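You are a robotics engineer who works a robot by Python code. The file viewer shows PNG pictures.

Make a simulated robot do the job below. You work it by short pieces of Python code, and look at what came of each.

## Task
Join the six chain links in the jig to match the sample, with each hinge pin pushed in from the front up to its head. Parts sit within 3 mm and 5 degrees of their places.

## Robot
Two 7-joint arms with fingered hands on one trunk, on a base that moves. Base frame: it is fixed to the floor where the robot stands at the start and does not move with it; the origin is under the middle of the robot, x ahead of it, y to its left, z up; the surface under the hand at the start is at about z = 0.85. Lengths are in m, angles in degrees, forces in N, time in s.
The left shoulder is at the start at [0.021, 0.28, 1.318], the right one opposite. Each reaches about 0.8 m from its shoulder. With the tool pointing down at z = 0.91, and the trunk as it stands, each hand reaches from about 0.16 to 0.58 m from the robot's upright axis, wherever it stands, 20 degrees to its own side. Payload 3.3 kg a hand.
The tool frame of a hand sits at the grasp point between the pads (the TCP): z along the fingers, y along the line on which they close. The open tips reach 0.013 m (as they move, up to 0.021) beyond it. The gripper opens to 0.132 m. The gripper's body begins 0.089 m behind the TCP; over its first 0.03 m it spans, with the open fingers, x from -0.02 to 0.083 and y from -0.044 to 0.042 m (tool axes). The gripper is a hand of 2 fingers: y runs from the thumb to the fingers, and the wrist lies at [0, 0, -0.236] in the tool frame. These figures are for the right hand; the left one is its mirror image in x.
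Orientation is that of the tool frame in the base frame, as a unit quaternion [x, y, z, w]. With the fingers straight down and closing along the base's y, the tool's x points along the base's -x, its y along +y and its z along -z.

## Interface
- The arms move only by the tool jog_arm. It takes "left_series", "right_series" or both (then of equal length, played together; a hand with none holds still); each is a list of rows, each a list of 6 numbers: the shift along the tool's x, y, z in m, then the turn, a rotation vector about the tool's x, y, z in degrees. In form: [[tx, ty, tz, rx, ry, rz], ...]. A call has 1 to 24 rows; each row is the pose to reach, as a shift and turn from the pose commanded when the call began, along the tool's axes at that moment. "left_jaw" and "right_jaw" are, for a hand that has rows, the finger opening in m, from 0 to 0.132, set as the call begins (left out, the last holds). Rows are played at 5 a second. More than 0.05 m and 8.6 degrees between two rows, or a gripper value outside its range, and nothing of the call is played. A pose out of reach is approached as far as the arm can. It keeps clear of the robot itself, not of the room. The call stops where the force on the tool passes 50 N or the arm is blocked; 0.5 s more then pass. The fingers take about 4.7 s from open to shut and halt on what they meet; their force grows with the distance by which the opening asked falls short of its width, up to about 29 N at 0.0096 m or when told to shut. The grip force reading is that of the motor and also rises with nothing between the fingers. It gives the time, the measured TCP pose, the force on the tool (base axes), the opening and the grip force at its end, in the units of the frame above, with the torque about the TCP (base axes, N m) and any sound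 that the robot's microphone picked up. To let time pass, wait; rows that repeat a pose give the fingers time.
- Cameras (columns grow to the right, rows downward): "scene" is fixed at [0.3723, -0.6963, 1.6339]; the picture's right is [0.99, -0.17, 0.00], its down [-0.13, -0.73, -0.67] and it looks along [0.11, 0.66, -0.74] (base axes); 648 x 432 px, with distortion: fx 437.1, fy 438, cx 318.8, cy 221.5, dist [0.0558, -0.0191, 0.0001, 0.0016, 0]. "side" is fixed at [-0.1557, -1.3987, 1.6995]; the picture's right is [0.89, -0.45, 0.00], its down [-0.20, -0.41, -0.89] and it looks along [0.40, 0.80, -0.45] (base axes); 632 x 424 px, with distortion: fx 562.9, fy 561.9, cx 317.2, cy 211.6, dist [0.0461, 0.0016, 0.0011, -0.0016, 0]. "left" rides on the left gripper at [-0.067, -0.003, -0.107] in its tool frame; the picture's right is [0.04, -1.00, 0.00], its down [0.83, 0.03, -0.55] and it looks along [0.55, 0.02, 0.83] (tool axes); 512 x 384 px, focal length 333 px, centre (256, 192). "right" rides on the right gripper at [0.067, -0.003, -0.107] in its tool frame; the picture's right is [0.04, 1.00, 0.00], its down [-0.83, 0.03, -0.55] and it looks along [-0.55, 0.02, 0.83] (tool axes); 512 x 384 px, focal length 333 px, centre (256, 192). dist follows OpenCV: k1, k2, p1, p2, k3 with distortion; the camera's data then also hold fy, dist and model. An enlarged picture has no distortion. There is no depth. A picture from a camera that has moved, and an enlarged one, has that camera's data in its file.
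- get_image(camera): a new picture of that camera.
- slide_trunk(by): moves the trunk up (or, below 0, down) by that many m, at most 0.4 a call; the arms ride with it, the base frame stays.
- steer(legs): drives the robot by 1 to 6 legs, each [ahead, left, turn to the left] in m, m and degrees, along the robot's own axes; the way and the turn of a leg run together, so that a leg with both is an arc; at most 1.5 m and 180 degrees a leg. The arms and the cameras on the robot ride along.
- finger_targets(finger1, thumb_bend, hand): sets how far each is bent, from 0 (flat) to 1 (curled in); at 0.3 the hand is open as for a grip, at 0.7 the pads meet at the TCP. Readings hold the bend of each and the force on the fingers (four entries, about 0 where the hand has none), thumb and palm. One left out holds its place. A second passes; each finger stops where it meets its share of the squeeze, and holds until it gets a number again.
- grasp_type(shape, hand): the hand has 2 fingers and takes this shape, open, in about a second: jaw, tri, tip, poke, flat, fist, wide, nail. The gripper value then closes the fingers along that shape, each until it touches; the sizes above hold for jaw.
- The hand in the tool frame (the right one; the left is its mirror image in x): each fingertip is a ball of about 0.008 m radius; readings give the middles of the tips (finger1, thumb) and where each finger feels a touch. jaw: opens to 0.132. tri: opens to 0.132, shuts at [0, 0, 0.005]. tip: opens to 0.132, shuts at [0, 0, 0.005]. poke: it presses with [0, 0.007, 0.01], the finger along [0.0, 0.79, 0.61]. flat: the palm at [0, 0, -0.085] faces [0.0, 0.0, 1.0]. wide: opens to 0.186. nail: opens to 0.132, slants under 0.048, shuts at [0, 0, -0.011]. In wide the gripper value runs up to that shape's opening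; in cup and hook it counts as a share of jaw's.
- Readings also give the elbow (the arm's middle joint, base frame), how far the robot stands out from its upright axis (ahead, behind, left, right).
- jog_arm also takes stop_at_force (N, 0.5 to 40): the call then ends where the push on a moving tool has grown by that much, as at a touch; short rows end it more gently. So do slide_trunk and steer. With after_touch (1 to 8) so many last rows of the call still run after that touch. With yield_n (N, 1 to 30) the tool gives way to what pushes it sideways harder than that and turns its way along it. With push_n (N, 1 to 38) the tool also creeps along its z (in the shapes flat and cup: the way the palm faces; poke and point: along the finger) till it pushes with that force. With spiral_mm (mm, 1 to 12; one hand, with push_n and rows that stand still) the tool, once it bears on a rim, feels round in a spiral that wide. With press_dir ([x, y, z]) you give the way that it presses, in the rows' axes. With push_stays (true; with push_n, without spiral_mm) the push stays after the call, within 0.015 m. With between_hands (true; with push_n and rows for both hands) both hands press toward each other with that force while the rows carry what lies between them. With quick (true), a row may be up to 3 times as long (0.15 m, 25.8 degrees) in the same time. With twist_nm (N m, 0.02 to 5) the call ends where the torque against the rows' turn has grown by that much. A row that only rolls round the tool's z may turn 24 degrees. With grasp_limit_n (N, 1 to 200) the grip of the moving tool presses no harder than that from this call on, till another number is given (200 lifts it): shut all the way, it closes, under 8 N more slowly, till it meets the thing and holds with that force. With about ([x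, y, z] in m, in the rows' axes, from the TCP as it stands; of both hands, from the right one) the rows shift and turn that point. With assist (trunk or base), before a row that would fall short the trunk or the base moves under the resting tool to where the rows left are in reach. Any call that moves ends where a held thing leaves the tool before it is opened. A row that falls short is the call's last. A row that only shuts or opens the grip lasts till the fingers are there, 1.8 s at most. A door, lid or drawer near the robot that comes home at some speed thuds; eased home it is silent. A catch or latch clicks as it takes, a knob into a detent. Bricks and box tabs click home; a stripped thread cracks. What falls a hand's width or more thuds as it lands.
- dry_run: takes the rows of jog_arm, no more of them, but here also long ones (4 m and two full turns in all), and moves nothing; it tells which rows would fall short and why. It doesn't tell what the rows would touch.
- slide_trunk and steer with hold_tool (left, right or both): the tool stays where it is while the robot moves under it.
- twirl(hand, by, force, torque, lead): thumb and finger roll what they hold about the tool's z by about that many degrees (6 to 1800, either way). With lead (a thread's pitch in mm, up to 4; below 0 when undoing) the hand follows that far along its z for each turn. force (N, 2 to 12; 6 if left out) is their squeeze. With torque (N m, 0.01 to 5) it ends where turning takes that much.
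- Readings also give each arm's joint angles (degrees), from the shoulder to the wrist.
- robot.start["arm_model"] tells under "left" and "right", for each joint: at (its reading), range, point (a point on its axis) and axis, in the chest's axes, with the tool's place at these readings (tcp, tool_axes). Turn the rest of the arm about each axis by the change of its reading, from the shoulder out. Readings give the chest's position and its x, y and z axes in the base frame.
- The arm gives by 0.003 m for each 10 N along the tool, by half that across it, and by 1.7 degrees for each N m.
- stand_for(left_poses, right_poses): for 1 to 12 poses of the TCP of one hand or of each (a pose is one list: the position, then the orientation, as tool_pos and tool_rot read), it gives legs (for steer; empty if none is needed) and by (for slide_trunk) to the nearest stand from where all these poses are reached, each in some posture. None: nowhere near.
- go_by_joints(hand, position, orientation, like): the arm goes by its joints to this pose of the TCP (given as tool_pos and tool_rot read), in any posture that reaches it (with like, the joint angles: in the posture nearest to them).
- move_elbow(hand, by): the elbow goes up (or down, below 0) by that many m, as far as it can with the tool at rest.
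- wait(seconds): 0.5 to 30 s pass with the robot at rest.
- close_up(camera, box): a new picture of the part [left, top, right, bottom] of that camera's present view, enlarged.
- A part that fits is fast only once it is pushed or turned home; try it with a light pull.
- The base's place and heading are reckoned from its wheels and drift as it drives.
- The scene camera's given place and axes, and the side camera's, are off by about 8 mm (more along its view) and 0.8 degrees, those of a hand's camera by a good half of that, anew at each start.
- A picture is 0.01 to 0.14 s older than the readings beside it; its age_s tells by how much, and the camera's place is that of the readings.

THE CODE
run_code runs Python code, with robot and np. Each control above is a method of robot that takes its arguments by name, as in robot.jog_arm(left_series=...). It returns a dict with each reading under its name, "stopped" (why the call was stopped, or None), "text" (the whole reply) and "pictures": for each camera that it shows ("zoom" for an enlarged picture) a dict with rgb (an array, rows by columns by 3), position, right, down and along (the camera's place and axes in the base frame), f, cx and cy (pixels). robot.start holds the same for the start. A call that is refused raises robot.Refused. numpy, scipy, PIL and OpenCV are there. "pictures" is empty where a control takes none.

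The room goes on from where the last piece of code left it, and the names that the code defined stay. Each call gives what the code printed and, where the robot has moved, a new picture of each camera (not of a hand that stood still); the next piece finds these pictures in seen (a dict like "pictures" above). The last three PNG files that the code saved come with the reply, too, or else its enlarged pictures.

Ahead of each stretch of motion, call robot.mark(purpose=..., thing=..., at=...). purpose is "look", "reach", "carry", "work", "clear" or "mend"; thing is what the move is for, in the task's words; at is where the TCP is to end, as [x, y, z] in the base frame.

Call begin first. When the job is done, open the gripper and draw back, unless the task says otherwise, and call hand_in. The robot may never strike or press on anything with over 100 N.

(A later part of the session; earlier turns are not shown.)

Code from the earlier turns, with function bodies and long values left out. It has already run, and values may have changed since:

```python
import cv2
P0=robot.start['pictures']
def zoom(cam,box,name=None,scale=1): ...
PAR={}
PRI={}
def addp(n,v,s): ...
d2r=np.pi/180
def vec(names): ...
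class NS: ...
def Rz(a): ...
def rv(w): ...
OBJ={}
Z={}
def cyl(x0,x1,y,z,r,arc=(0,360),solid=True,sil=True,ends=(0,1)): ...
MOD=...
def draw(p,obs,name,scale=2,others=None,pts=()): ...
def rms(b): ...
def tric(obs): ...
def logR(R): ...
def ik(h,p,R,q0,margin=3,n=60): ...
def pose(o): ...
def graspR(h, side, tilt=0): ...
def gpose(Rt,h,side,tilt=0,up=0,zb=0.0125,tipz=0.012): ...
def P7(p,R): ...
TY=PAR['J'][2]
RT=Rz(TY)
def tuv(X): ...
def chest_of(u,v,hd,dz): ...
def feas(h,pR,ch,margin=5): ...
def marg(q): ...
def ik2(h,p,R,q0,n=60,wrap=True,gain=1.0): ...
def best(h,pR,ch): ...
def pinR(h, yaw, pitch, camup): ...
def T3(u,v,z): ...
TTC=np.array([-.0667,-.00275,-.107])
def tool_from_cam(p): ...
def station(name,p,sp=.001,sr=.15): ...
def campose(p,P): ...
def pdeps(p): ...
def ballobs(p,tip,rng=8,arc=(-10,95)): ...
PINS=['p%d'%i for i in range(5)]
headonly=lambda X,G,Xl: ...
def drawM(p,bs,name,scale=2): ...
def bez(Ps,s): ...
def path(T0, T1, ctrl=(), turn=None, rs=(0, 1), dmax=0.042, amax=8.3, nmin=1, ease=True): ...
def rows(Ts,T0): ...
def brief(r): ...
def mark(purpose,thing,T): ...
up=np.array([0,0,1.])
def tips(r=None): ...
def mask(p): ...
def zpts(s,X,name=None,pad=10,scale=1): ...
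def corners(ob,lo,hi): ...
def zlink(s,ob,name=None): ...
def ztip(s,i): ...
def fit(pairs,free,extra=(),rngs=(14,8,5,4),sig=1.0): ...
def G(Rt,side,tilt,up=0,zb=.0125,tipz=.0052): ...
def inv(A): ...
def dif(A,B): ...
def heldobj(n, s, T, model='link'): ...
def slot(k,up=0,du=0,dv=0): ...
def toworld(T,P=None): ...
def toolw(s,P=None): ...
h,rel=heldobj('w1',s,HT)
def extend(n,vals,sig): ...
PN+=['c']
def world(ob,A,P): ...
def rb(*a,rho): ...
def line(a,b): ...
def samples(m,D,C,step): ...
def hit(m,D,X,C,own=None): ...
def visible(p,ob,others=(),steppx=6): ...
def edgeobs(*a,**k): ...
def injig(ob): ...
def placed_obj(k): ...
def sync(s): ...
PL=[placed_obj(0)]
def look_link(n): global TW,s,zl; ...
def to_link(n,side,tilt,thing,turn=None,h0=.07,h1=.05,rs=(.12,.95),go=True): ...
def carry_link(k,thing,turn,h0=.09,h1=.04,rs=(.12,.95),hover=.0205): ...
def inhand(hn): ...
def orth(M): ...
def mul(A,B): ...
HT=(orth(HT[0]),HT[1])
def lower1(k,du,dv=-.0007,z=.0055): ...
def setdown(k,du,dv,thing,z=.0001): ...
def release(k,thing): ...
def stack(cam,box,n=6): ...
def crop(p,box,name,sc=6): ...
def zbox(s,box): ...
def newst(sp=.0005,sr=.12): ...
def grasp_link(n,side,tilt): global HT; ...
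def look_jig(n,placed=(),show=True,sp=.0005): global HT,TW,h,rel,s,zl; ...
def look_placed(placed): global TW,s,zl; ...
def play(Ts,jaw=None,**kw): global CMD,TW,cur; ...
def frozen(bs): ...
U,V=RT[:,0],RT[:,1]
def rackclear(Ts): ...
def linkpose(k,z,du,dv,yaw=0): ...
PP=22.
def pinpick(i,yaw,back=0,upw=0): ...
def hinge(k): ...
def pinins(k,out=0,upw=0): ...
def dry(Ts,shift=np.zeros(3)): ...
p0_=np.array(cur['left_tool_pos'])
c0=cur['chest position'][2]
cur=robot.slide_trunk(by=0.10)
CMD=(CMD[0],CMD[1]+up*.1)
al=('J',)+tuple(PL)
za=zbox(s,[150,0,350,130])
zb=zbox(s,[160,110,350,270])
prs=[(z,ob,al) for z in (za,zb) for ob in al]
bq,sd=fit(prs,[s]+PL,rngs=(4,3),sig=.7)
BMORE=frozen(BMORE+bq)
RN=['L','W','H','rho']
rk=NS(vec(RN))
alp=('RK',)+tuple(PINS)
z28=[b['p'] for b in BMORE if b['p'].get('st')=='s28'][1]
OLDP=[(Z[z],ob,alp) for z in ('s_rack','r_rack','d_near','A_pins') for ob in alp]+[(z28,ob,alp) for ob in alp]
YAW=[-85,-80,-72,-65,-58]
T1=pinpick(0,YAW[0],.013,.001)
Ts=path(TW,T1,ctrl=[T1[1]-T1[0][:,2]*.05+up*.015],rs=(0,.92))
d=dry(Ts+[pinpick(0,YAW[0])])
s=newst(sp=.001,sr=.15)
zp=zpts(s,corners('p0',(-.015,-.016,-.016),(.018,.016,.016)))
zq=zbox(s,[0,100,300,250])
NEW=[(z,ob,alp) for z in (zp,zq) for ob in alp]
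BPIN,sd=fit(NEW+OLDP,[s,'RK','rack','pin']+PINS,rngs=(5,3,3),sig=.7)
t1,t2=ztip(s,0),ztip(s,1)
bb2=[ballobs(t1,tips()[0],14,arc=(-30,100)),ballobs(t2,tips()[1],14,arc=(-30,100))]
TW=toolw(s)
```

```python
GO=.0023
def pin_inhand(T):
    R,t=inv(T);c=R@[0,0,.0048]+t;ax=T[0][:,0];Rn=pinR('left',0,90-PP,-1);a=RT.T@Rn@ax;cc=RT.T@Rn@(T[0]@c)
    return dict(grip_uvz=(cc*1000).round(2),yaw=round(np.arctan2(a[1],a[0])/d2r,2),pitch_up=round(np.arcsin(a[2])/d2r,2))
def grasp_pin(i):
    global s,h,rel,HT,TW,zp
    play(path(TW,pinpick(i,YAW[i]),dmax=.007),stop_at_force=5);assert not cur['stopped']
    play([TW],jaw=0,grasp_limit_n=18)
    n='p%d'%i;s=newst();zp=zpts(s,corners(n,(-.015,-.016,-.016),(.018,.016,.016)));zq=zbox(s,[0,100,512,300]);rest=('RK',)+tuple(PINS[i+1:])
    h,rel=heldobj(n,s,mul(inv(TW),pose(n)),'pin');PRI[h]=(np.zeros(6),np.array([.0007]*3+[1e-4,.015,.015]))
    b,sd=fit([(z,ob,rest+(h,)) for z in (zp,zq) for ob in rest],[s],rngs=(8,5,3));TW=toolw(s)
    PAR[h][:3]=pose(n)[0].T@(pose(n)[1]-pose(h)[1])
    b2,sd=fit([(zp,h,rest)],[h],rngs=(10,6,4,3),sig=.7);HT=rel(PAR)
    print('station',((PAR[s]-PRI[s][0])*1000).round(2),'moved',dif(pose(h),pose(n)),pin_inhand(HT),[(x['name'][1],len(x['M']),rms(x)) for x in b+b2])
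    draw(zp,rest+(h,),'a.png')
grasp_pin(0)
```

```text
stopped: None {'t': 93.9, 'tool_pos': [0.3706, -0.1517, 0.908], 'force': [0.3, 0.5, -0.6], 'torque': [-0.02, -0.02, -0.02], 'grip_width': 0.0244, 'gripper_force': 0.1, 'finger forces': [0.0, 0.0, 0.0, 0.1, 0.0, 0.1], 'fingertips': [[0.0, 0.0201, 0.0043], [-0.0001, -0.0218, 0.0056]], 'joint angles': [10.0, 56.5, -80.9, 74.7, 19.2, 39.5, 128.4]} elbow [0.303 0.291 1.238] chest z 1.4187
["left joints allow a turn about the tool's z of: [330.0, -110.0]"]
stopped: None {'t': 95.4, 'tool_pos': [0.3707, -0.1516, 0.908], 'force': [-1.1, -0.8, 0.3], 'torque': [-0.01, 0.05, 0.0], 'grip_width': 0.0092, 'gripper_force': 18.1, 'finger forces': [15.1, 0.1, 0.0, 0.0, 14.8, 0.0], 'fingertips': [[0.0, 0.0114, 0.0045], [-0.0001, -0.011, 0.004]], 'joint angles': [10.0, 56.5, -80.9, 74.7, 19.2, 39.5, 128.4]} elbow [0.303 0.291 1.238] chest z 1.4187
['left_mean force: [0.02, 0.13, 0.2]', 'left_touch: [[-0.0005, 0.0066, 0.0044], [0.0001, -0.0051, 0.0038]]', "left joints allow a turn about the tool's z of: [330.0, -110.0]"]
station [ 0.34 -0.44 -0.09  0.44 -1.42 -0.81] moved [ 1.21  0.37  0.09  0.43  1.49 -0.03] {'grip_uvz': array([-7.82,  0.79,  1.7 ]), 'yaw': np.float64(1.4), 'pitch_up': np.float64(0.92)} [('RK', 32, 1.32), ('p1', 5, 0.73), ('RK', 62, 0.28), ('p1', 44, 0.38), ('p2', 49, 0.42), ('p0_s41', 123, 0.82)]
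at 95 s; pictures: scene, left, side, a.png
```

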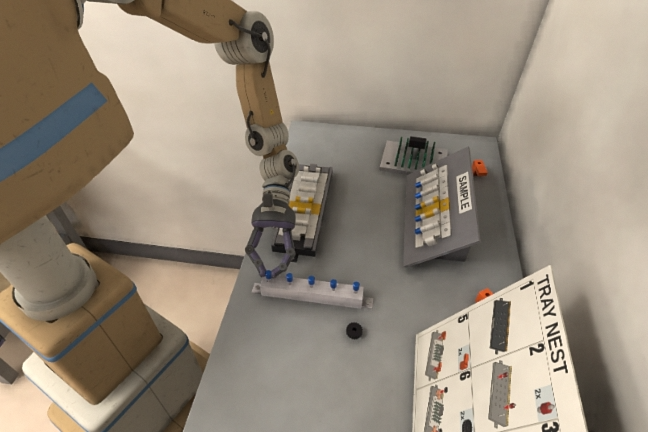

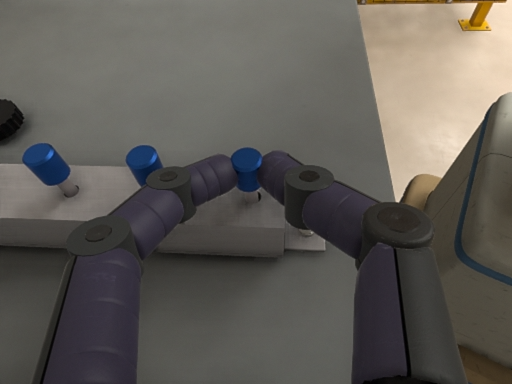

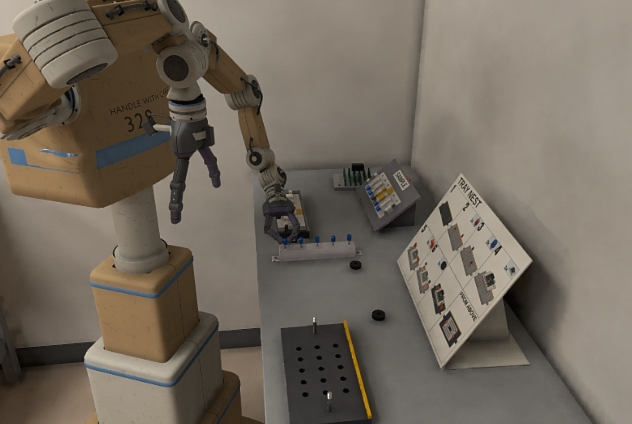

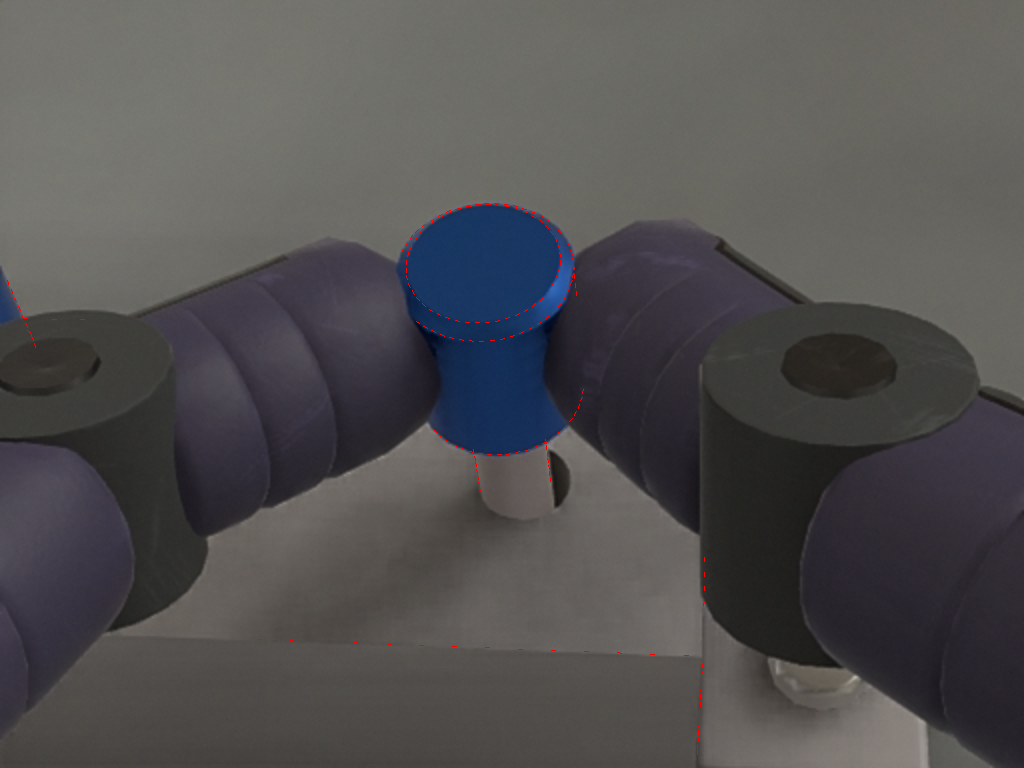

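```python
mark('carry','hinge pin',pinins(1,.048))
play(path(TW,(TW[0],TW[1]+up*.038),dmax=.012),stop_at_force=6)
s=newst();h,rel=heldobj('p0',s,HT,'pin');PRI[h]=(np.zeros(6),np.array([.0004]*3+[1e-4,.02,.02]))
zp=zpts(s,corners(h,(-.015,-.008,-.008),(.046,.008,.008)),pad=4)
b2,sd=fit([(zp,h,())],[h],rngs=(10,6,4,3),sig=.7);print(pin_inhand(rel(PAR)),sd);draw(zp,[h],'a.png');crop(zp,(0,0,512,384),'b.png',2)
```

```text
stopped: None {'t': 97.3, 'tool_pos': [0.37, -0.1504, 0.9451], 'force': [-0.1, -0.2, 0.3], 'torque': [0.01, 0.03, 0.0], 'grip_width': 0.0092, 'gripper_force': 18.0, 'finger forces': [15.2, 0.1, 0.0, 0.1, 14.9, 0.1], 'fingertips': [[0.0, 0.0114, 0.0045], [-0.0001, -0.011, 0.004]], 'joint angles': [10.4, 64.0, -80.5, 86.8, 18.0, 34.4, 127.9]} elbow [0.308 0.31  1.269] chest z 1.4187
['left_touch: [[0.0001, 0.007, 0.0044], [-0.0003, -0.0044, 0.0054]]', "left joints allow a turn about the tool's z of: [320.0, -50.0]"]
{'grip_uvz': array([-7.61,  0.83,  1.54]), 'yaw': np.float64(1.27), 'pitch_up': np.float64(1.06)} {'p0_s42': array([0.0002, 0.0002, 0.    , 0.0001, 0.0012, 0.0052])}
at 97 s; pictures: scene, left, side, a.png, b.png
```

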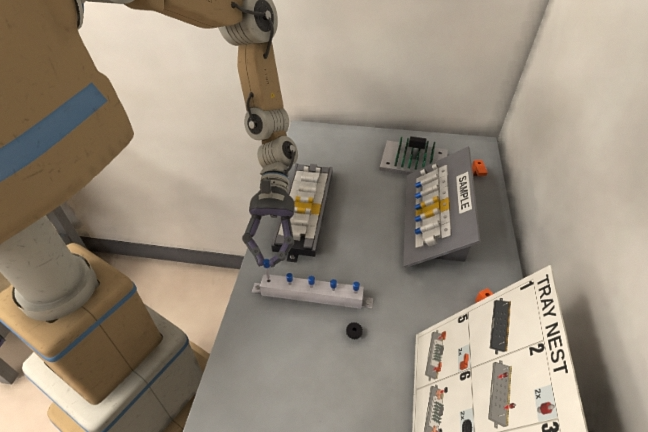

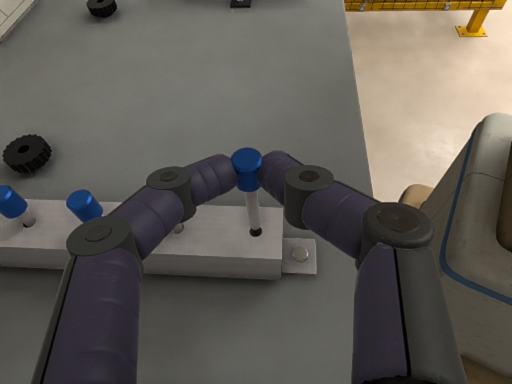

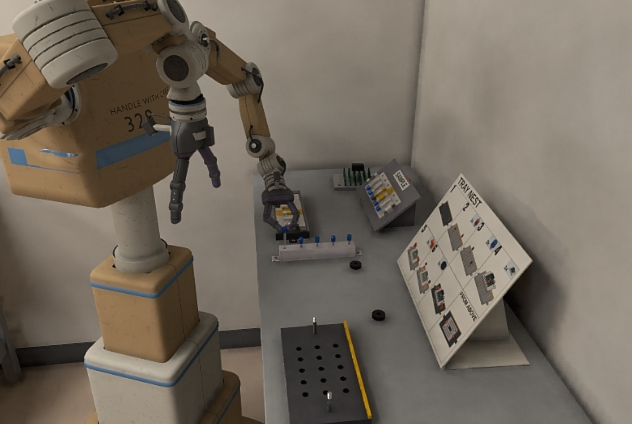

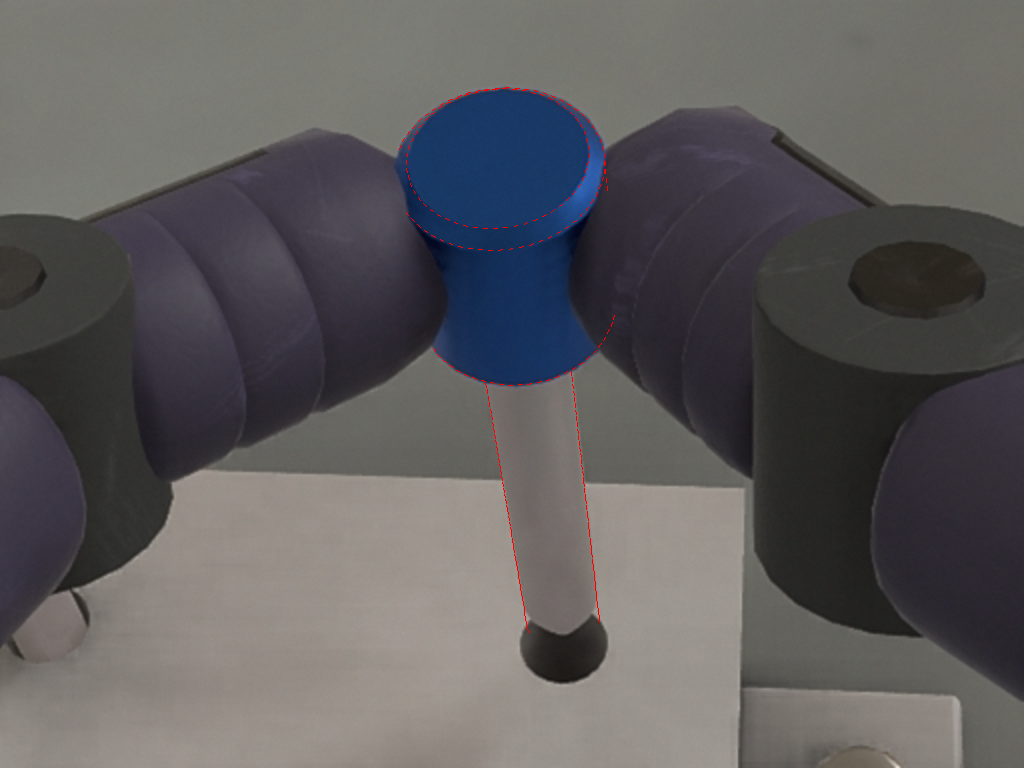

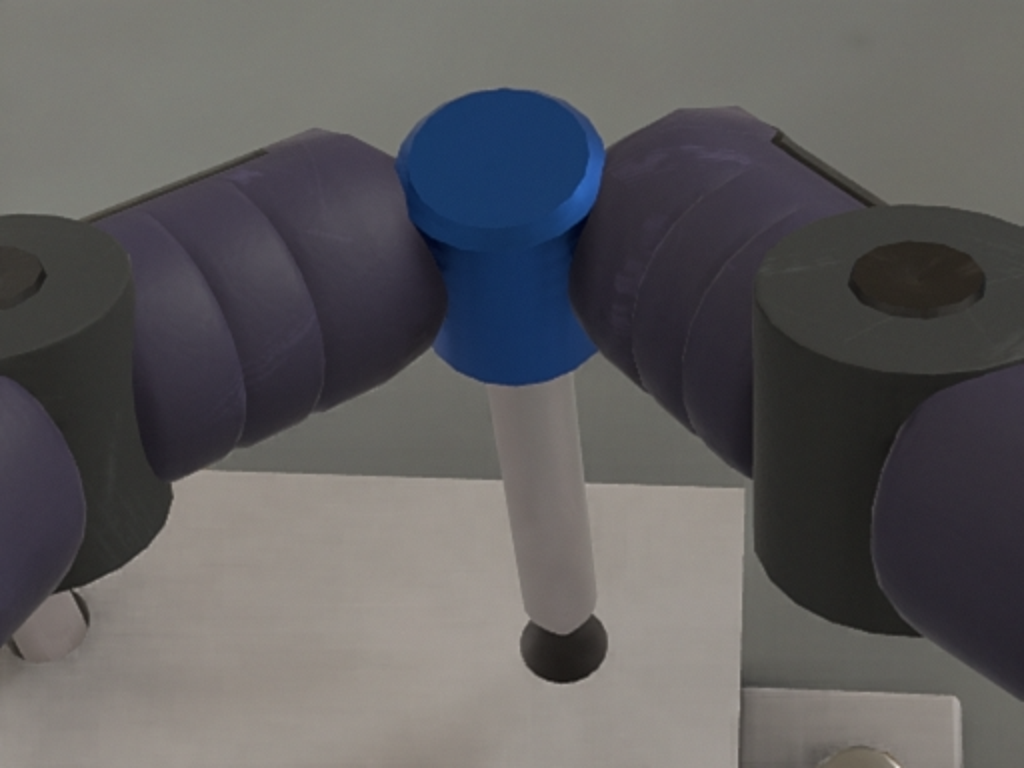

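```python
PN+=['tl','rt'];extend('pin',[.006,.0012],.001);pn=NS(vec(PN));op=0*pn.R
MOD['pin']=[cyl(-pn.hl+pn.c,op,op,op,pn.R),cyl(op,pn.sl-pn.tl,op,op,pn.r,ends=()),cyl(-pn.hl,op,op,op,pn.R-pn.c,ends=(0,),sil=False),dict(cyl(op,pn.sl,op,op,pn.rt*.9),noedge=True),dict(cyl(op,pn.sl-pn.tl*.5,op,op,(pn.rt+pn.r)*.48),noedge=True)]
_samples2=samples
def samples(m,D,C,step):
    A,T,G_=_samples2(m,D,C,step)
    if m!='pin': return A,T,G_
    A,T,G_=list(A),list(T),list(G_);x0=pn.sl-pn.tl;ta=((pn.r-pn.rt)@D)/(pn.tl@D);d=np.hypot(C[1],C[2]);tc=np.arctan2(C[2],C[1]);c=(pn.r@D-ta*(C[0]-x0@D))/d
    if abs(c)<1:
        w=np.arccos(c)
        for sg in (-1,1):
            th=tc+sg*w;a=np.array([x0,pn.r*np.cos(th),pn.r*np.sin(th)]);b=np.array([pn.sl,pn.rt*np.cos(th),pn.rt*np.sin(th)]);t=(b-a)@D
            for f in np.linspace(.1,.9,7): A.append(a*(1-f)+b*f);T.append(t/np.linalg.norm(t));G_.append((3,3+sg,0))
        for th in tc+np.linspace(-.8,.8,7)*w: A.append(np.array([pn.sl,pn.rt*np.cos(th),pn.rt*np.sin(th)]));T.append([0,-np.sin(th),np.cos(th)]);G_.append((3,1,0))
    return np.array(A),np.array(T,float),np.array(G_)
def zfix(cam,X,hw=18):
    p=dict(P0[cam]);K=np.array([[p['f'],0,p['cx']],[0,p['fy'],p['cy']],[0,0,1]]);R,t=campose(p,PAR)
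    uv=cv2.projectPoints(np.array([(X-t)@R]),np.zeros(3),np.zeros(3),K,np.array(p['dist']))[0][0,0]
    return zoom(cam,[uv[0]-hw,uv[1]-hw*.67,uv[0]+hw,uv[1]+hw*.67])
HT=rel(PAR);R,t=pose(h);zs1=zfix('scene',t+R[:,0]*.02,26);zs2=zfix('side',t+R[:,0]*.02,26)
PRI[s]=(PAR[s].copy(),PRI[s][1]);zq=zbox(s,[0,150,340,300]);rest=('RK',)+tuple(PINS[1:])
prs=[(z,ob,rest+(h,)) for z in (zp,zq) for ob in rest];fit(prs,[s],rngs=(8,5,3))
b2,sd=fit(prs+[(zp,h,())],[h,s,'pin'],rngs=(6,4,3),sig=.7)
print(PAR['pin']*1000,sd['pin']*1000,pin_inhand(rel(PAR)))
draw(zp,[h],'a.png');draw(zs1,rest+(h,),'b.png');draw(zs2,rest+(h,),'c.png')
```

```text
[ 6.4495 14.8955  2.9936 44.9506  0.996   5.2093  0.4885] [0.0388 0.1325 0.028  0.968  0.0391 0.7883 0.4362] {'grip_uvz': array([-7.72,  0.83,  1.67]), 'yaw': np.float64(1.25), 'pitch_up': np.float64(0.81)}
at 97 s; pictures: a.png, b.png, c.png
```

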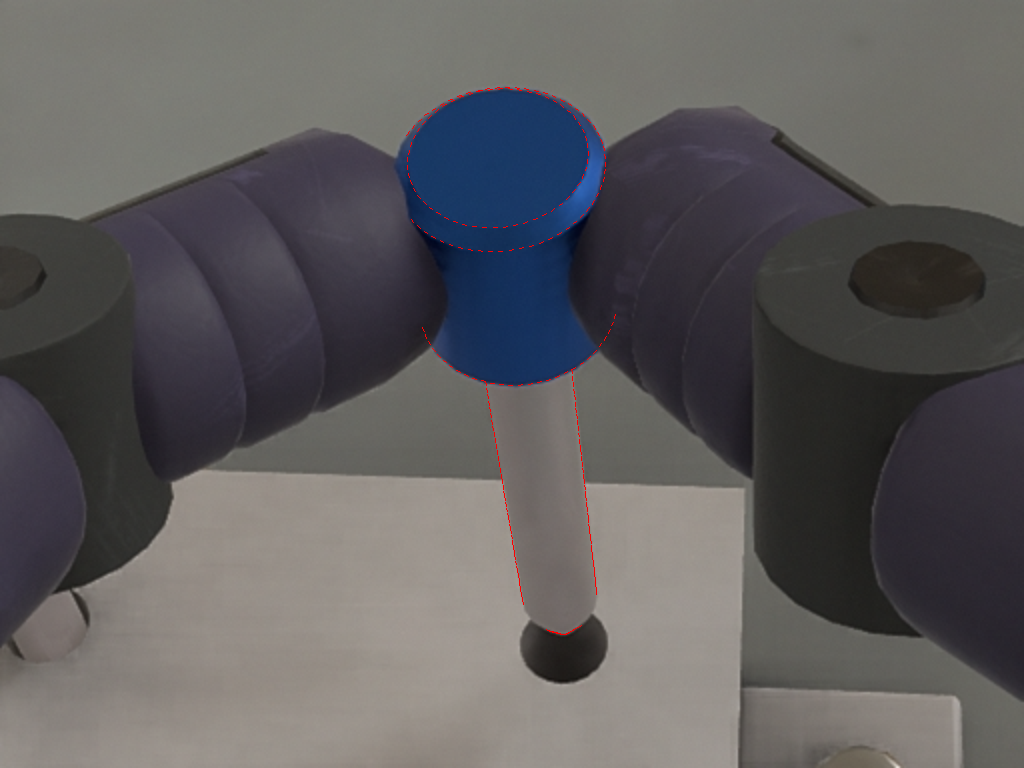

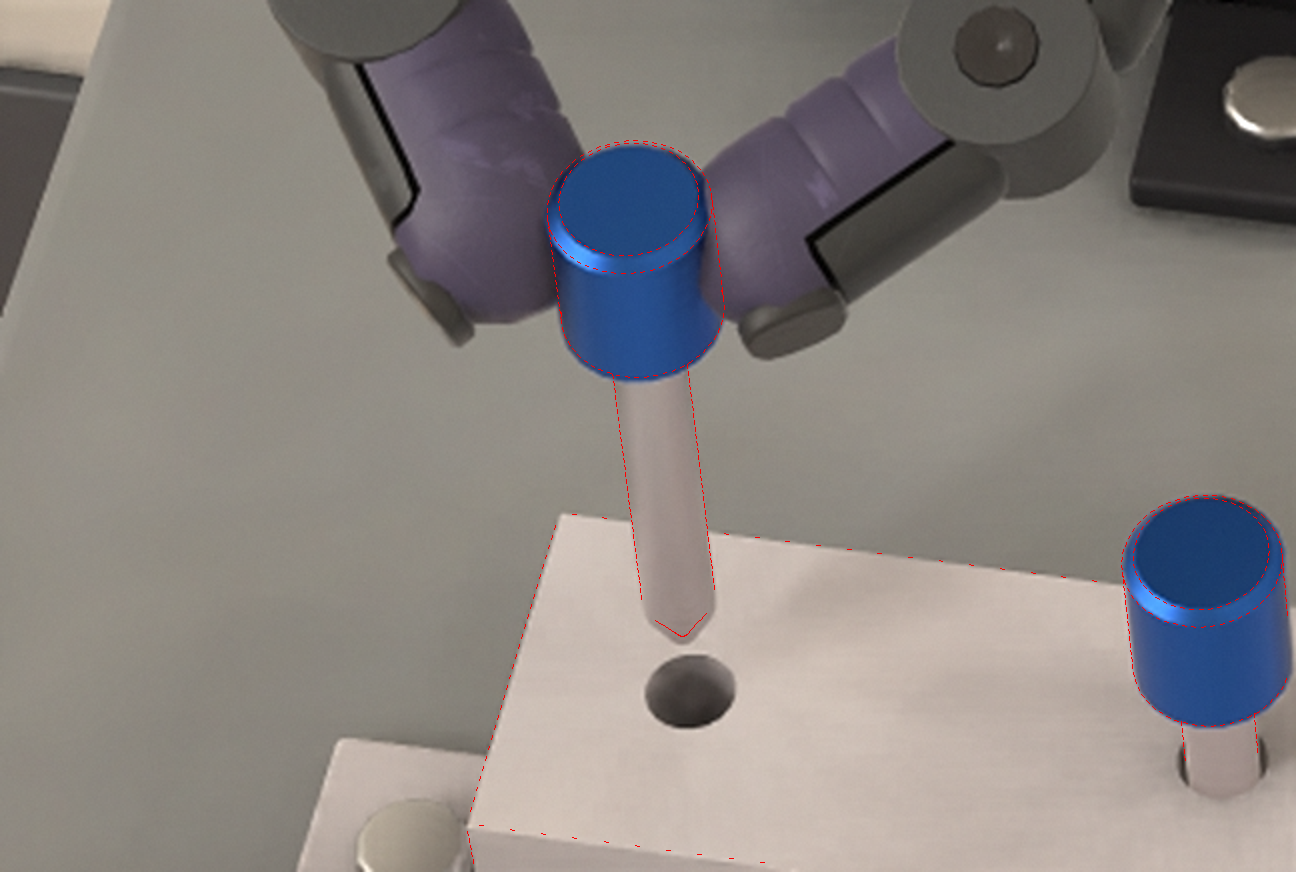

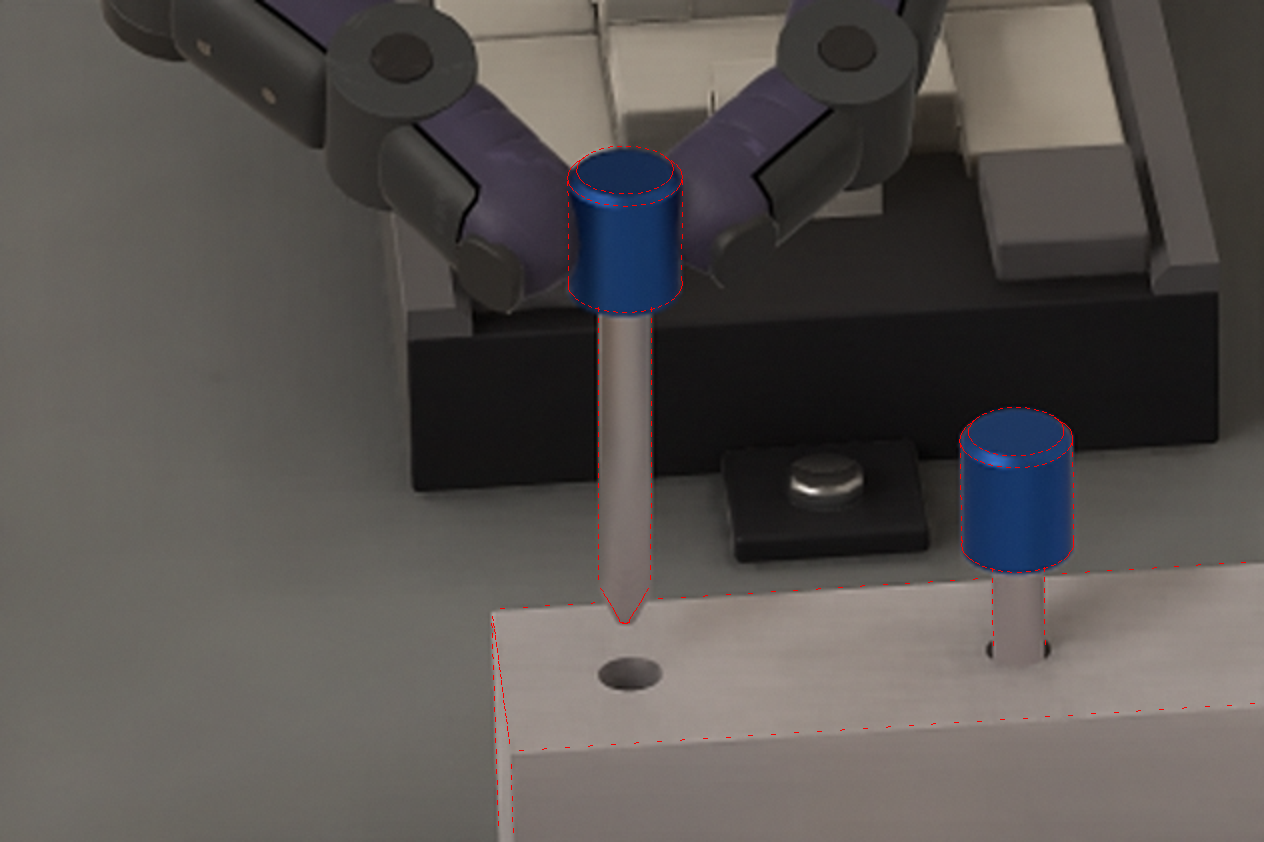

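```python
PRI['pin']=(np.array([.00645,.0149,.003,.045,.001,.005,.0009]),np.array([.0001,.0002,.0001,.0006,.0001,.0005,.0003]))
b2,sd=fit(prs+[(z,h,()) for z in (zp,zs1,zs2)],[h,s,'pin'],rngs=(5,4,3),sig=.7)
print(PAR['pin']*1000,sd['pin']*1000,pin_inhand(rel(PAR)));HT=rel(PAR);TW=toolw(s)
def alignto(a,b):
    c=np.cross(a,b);n=np.linalg.norm(c);return np.eye(3) if n<1e-9 else rv(c/n*np.arctan2(n,a@b))
def pinpose(k,out,dv=0,dz=0,pitch=0,yaw=0):
    # tool pose that puts the held pin on hinge k's axis, out short of home; pitch/yaw about the pin's tip
    R=pinR('left',0,90-PP,-1);ax=RT@Rz(yaw*d2r)@np.array([np.cos(pitch*d2r),0,np.sin(pitch*d2r)]);R=alignto(R@HT[0][:,0],ax)@R
    tip=hinge(k)[1]+U*(.045-out)+V*dv+up*dz;return R,tip-ax*.045-R@HT[1]
def gpath(T0,T1,ctrl=(),rs=(0,1),dmax=.042,amax=8.4,nmin=1):
    R0,p0=T0;R1,p1=T1;w=logR(R0.T@R1)
    def at(s):
        f=np.clip((s-rs[0])/(rs[1]-rs[0]),0,1);return R0@rv(w*f),bez([p0,*ctrl,p1],s)
    ss=np.linspace(0,1,401);Ts=[at(s) for s in ss]
    c=np.r_[0,np.cumsum([max(np.linalg.norm(b[1]-a[1])/dmax,np.linalg.norm(logR(a[0].T@b[0]))/d2r/amax,1e-9) for a,b in zip(Ts[:-1],Ts[1:])])]
    n=max(3,int(np.ceil(c[-1]+1.2)));v=np.ones(n);v[0]=.7;v[-2]=.8;v[-1]=.3
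    return [at(s) for s in np.interp(np.cumsum(v)/v.sum()*c[-1],c,ss)]
def carry_path(T0,k):
    T1=pinpose(k,.050,dz=.001);Tp=pinpose(k,.056,dz=.003)
    return gpath(T0,Tp,ctrl=[T0[1]+up*.04,Tp[1]+up*.06-U*.01],rs=(.02,.9))+[T1]
Ts=carry_path(TW,1);print(len(Ts))
for T in Ts: print(tuv(T[1]),'tip',tuv(mul(T,HT)[1]+mul(T,HT)[0][:,0]*.045),'wrist',tuv(T[1]-T[0][:,2]*.236),'cam',tuv(T[1]+T[0]@TTC))
print(dry(Ts+[pinpose(1,0)]))
```

```text
[ 6.4351 15.0044  3.0132 44.4769  0.9801  4.4091  0.9734] [0.0191 0.0626 0.02   0.2342 0.0281 0.2532 0.1388] {'grip_uvz': array([-7.97,  0.83,  1.84]), 'yaw': np.float64(1.19), 'pitch_up': np.float64(0.55)}
18
[ 0.398 -0.017  0.951] tip [ 0.401 -0.02   0.896] wrist [0.387 0.196 1.051] cam [0.388 0.051 1.057]
[ 0.397 -0.009  0.956] tip [ 0.404 -0.007  0.902] wrist [0.394 0.197 1.073] cam [0.383 0.052 1.066]
[0.394 0.005 0.96 ] tip [0.405 0.01  0.906] wrist [0.399 0.2   1.093] cam [0.377 0.057 1.073]
[0.39  0.022 0.962] tip [0.406 0.03  0.91 ] wrist [0.4   0.205 1.111] cam [0.368 0.067 1.078]
[0.386 0.043 0.963] tip [0.407 0.054 0.913] wrist [0.399 0.212 1.128] cam [0.359 0.081 1.08 ]
[0.381 0.067 0.963] tip [0.407 0.079 0.916] wrist [0.395 0.22  1.142] cam [0.348 0.097 1.081]
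[0.376 0.092 0.962] tip [0.406 0.106 0.918] wrist [0.388 0.229 1.153] cam [0.336 0.116 1.079]
[0.371 0.119 0.959] tip [0.406 0.134 0.919] wrist [0.378 0.239 1.162] cam [0.323 0.137 1.075]
[0.366 0.146 0.956] tip [0.404 0.161 0.92 ] wrist [0.366 0.249 1.169] cam [0.311 0.159 1.069]
[0.36  0.173 0.952] tip [0.403 0.187 0.92 ] wrist [0.352 0.258 1.172] cam [0.298 0.182 1.061]
[0.356 0.199 0.946] tip [0.402 0.212 0.919] wrist [0.337 0.267 1.172] cam [0.285 0.205 1.051]
[0.351 0.223 0.94 ] tip [0.4   0.234 0.918] wrist [0.32  0.275 1.169] cam [0.274 0.227 1.04 ]
[0.348 0.245 0.933] tip [0.399 0.254 0.915] wrist [0.303 0.281 1.162] cam [0.263 0.248 1.027]
[0.345 0.264 0.925] tip [0.398 0.269 0.912] wrist [0.285 0.286 1.153] cam [0.253 0.267 1.012]
[0.343 0.279 0.917] tip [0.397 0.28  0.908] wrist [0.267 0.288 1.14 ] cam [0.245 0.283 0.997]
[0.342 0.291 0.906] tip [0.397 0.29  0.899] wrist [0.256 0.293 1.125] cam [0.241 0.296 0.981]
[0.343 0.295 0.894] tip [0.398 0.294 0.888] wrist [0.257 0.297 1.114] cam [0.242 0.3   0.97 ]
[0.349 0.295 0.892] tip [0.404 0.294 0.886] wrist [0.263 0.297 1.112] cam [0.248 0.3   0.968]
every row is in reach
left fingertips at the last pose, as now bent (base frame): [[0.471, 0.135, 0.887], [0.479, 0.156, 0.887]]
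at 97 s; pictures: scene, side
```

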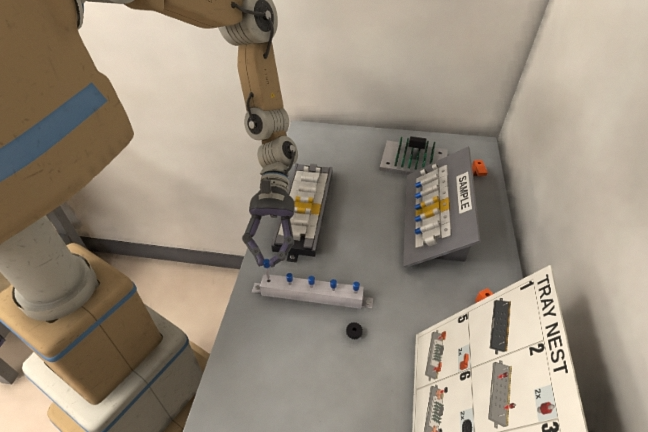

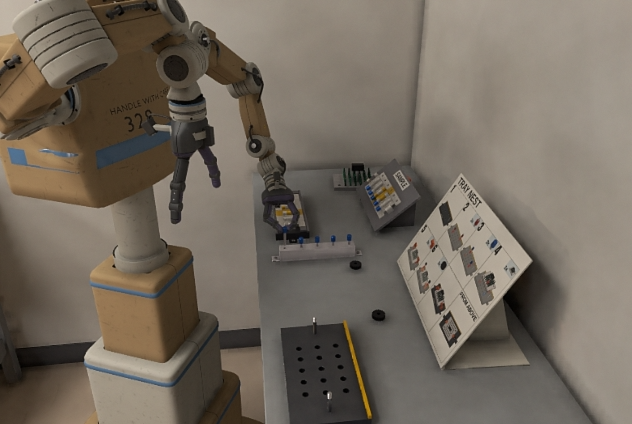

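```python
def pinerr(k,T):
    R,t=mul(inv(hinge(k)),T);a=R[:,0]
    return dict(head=(t*1000).round(2),tip=((t+a*PAR['pin'][3])*1000).round(2),yaw=round(float(np.arctan2(a[1],a[0])/d2r),2),pitch_up=round(float(np.arcsin(a[2])/d2r),2))
HOME=[]
def look_hinge(i,k,fixed=True,show=True):
    global s,h,rel,HT,TW,zp,zq,zs1,zs2
    s=newst(sp=.001,sr=.15);h,rel=heldobj('p%d'%i,s,HT,'pin');PRI[h]=(np.zeros(6),np.array([.0003]*3+[1e-4,.02,.02]))
    zp=zbox(s,[195,140,315,255]);zq=zbox(s,[130,185,390,340]);zr=zbox(s,[0,100,512,330])
    ks=[n for n in PL if abs(int(n[1])-k+.5)<2];al=(h,'J')+tuple(PL)+tuple(HOME)
    fit([(zp,h,al)],[h],rngs=(8,5))
    prs=[(z,ob,al) for z in (zq,zr) for ob in ['J']+PL]
    fit(prs,[s],rngs=(12,8,5))
    for ob in PL: PRI[ob]=(PAR[ob].copy(),np.array([.0003,.0005,.004]))
    prs+=[(zp,ob,al) for ob in [h,'J']+ks]
    b2,sd=fit(prs,[s,h]+PL,rngs=(4,3),sig=.7)
    print('hand cam',pinerr(k,pose(h)))
    if fixed:
        R,t=pose(h);zs1=zfix('scene',t+R[:,0]*.03,26);zs2=zfix('side',t+R[:,0]*.03,22)
        b2,sd=fit(prs+[(z,h,al) for z in (zs1,zs2)],[s,h]+PL,rngs=(4,3),sig=.7);print('all cams',pinerr(k,pose(h)))
    HT=rel(PAR);TW=toolw(s)
    print('station',((PAR[s]-PRI[s][0])*1000).round(2),pin_inhand(HT),[(b['name'][1],len(b['M']),rms(b)) for b in b2])
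    print([(ob,injig(ob)[[0,1,5]].tolist()) for ob in PL])
    if show:
        draw(zp,al,'a.png')
        if fixed: draw(zs1,al,'b.png');draw(zs2,al,'c.png')
    return b2
play(Ts)
bq=look_hinge(0,1)
```

```text
stopped: None {'t': 101.3, 'tool_pos': [0.4258, 0.163, 0.892], 'force': [0.3, -0.8, -0.2], 'torque': [0.01, 0.0, 0.0], 'grip_width': 0.0091, 'gripper_force': 18.5, 'finger forces': [15.2, 0.1, 0.1, 0.0, 14.8, 0.0], 'fingertips': [[0.0, 0.0114, 0.0045], [-0.0001, -0.011, 0.004]], 'joint angles': [6.7, 84.8, -106.3, 106.9, 33.1, -27.6, 11.6]} elbow [0.293 0.361 1.364] chest z 1.4192
['left_touch: [[-0.0012, 0.0062, 0.0052], [-0.0007, -0.0044, 0.0055]]', "left joints allow a turn about the tool's z of: [180.0, -160.0]"]
hand cam {'head': array([-49.86,  -0.98,   2.01]), 'tip': array([-5.38, -0.77,  1.44]), 'yaw': 0.26, 'pitch_up': -0.74}
all cams {'head': array([-49.39,  -0.88,   1.7 ]), 'tip': array([-4.92, -0.77,  1.2 ]), 'yaw': 0.14, 'pitch_up': -0.64}
station [-0.17 -1.17  0.94 -4.34  3.73  3.11] {'grip_uvz': array([-8.12,  0.86,  2.06]), 'yaw': np.float64(1.13), 'pitch_up': np.float64(0.02)} [('J', 118, 2.04), ('k0', 177, 0.75), ('k1', 211, 0.8), ('k2', 65, 0.53), ('J', 170, 0.78), ('k0', 98, 0.54), ('k1', 108, 0.71), ('k2', 35, 0.58), ('k3', 13, 0.67), ('k4', 64, 0.6), ('k5', 31, 0.8), ('p0_s43', 214, 0.46), ('J', 44, 1.29), ('k0', 183, 0.99), ('k1', 239, 0.93), ('k2', 31, 0.85), ('p0_s43', 143, 1.12), ('p0_s43', 86, 0.71)]
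[('k0', [-0.46, 95.19, -0.11]), ('k1', [-0.65, 57.31, -0.27]), ('k2', [-0.23, 19.94, 0.13]), ('k3', [-0.36, -17.43, 0.13]), ('k4', [-0.27, -54.73, 0.12]), ('k5', [0.12, -92.96, 0.41])]
at 101 s; pictures: scene, left, side, a.png, b.png, c.png
```

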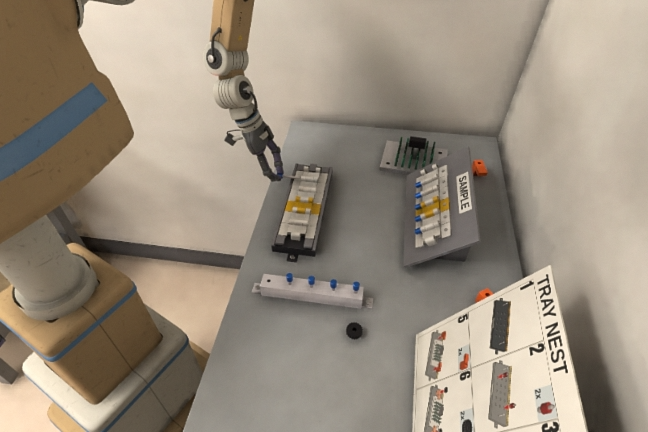

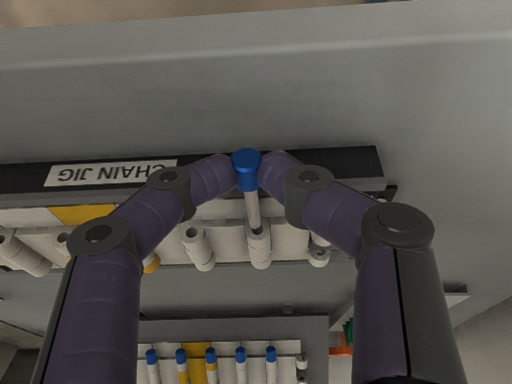

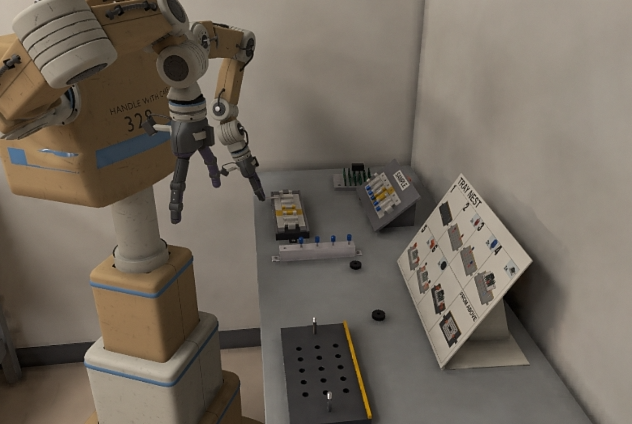

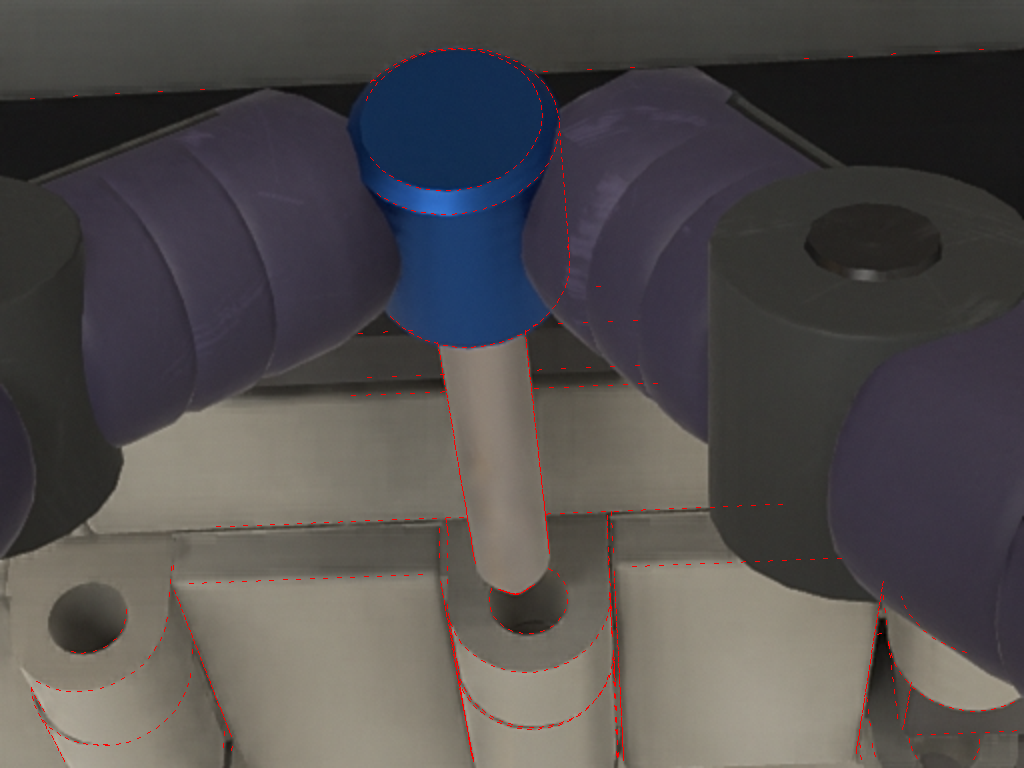

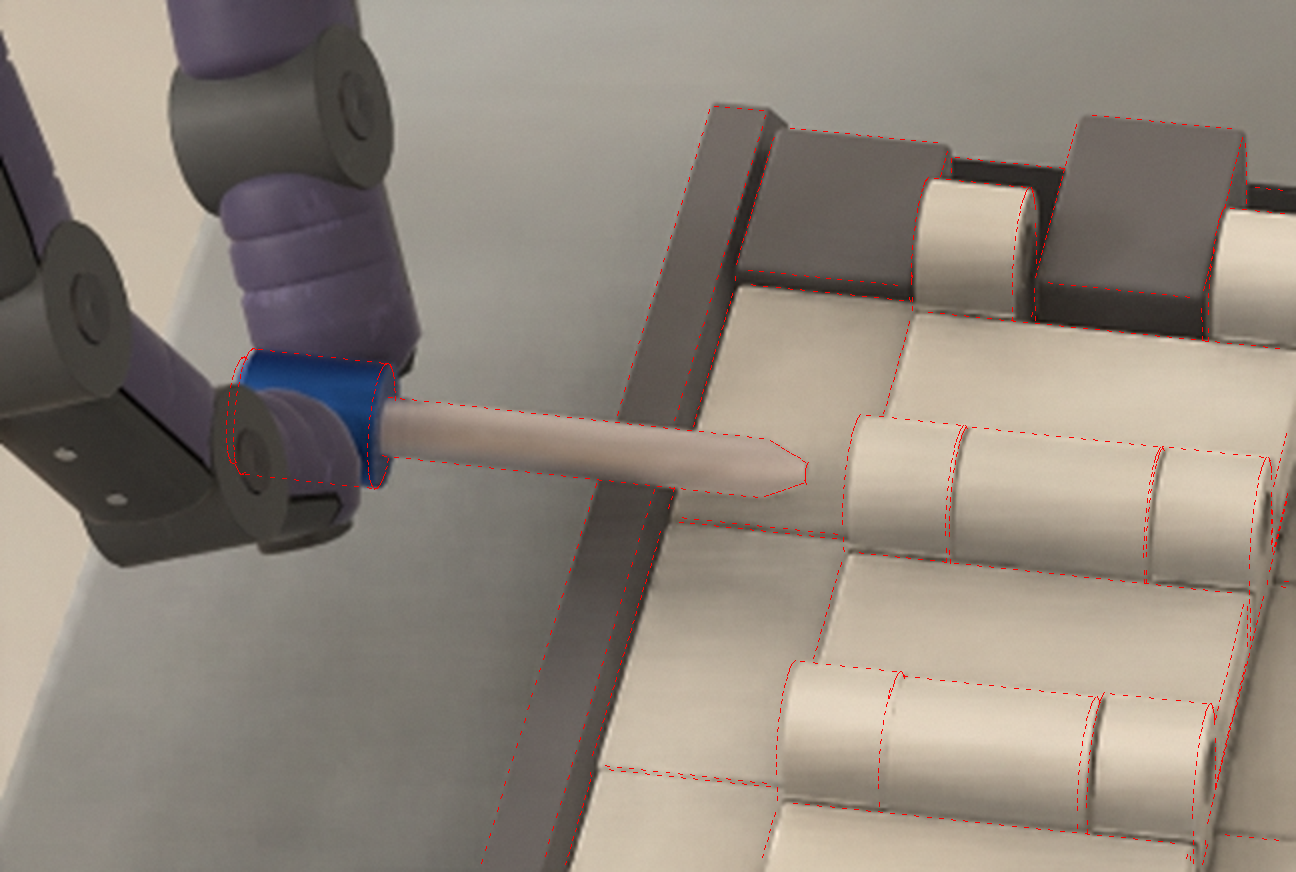

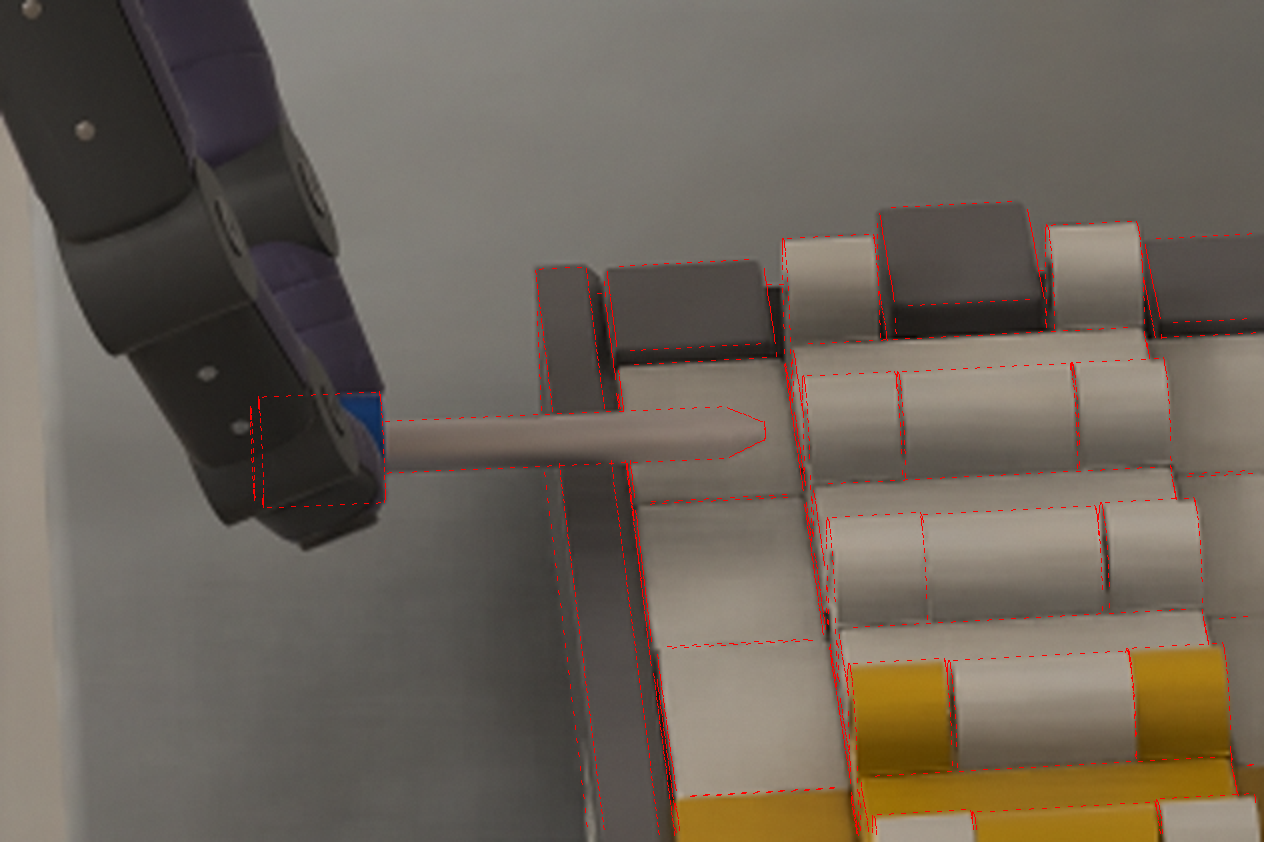

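```python
mark('work','hinge pin',pinpose(1,0))
Ts=[pinpose(1,o_,dz=.0002,pitch=-.3) for o_ in (.047,.043,.038,.033,.028,.023,.018,.014)]
play(Ts,stop_at_force=5)
print('force uvz',RT.T@cur['left_force'])
bq=look_hinge(0,1)
```

```text
stopped: None {'t': 103.4, 'tool_pos': [0.4602, 0.1524, 0.8905], 'force': [-0.7, 0.5, 1.1], 'torque': [0.04, -0.03, 0.02], 'grip_width': 0.0092, 'gripper_force': 18.1, 'finger forces': [15.6, 0.0, 0.0, 0.0, 16.9, 0.1], 'fingertips': [[0.0, 0.0114, 0.0045], [0.0, -0.0103, 0.0037]], 'joint angles': [10.9, 85.8, -102.3, 104.7, 23.7, -26.4, 15.4]} elbow [0.302 0.357 1.368] chest z 1.4192
['left_touch: [[-0.0006, 0.007, 0.0041], [-0.0009, -0.0064, 0.0059]]', "left joints allow a turn about the tool's z of: [180.0, -150.0]"]
force uvz [-0.8264  0.2388  1.1   ]
hand cam {'head': array([-15.1 ,  -0.26,   0.86]), 'tip': array([29.37, -0.07,  0.39]), 'yaw': 0.25, 'pitch_up': -0.6}
all cams {'head': array([-15.19,  -0.3 ,   0.86]), 'tip': array([29.28, -0.08,  0.18]), 'yaw': 0.28, 'pitch_up': -0.88}
station [-1.44 -0.19  0.5   4.76  4.39  3.44] {'grip_uvz': array([-8.08,  0.88,  2.07]), 'yaw': np.float64(1.17), 'pitch_up': np.float64(-0.23)} [('J', 93, 0.24), ('k0', 109, 0.94), ('k1', 162, 0.7), ('k2', 27, 0.4), ('J', 264, 1.01), ('k0', 62, 0.78), ('k1', 89, 0.4), ('k2', 41, 0.33), ('k3', 76, 0.61), ('k4', 53, 0.57), ('k5', 11, 1.13), ('p0_s44', 151, 0.75), ('J', 116, 0.58), ('k0', 199, 0.93), ('k1', 271, 0.73), ('k2', 38, 0.49), ('p0_s44', 70, 0.65), ('p0_s44', 51, 1.01)]
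[('k0', [-1.12, 94.89, 0.09]), ('k1', [-0.79, 57.04, -0.09]), ('k2', [-0.58, 19.57, 0.3]), ('k3', [-0.67, -17.93, 0.19]), ('k4', [-0.48, -55.34, 0.19]), ('k5', [-0.02, -93.27, 0.42])]
at 103 s; pictures: scene, left, side, a.png, b.png, c.png
```

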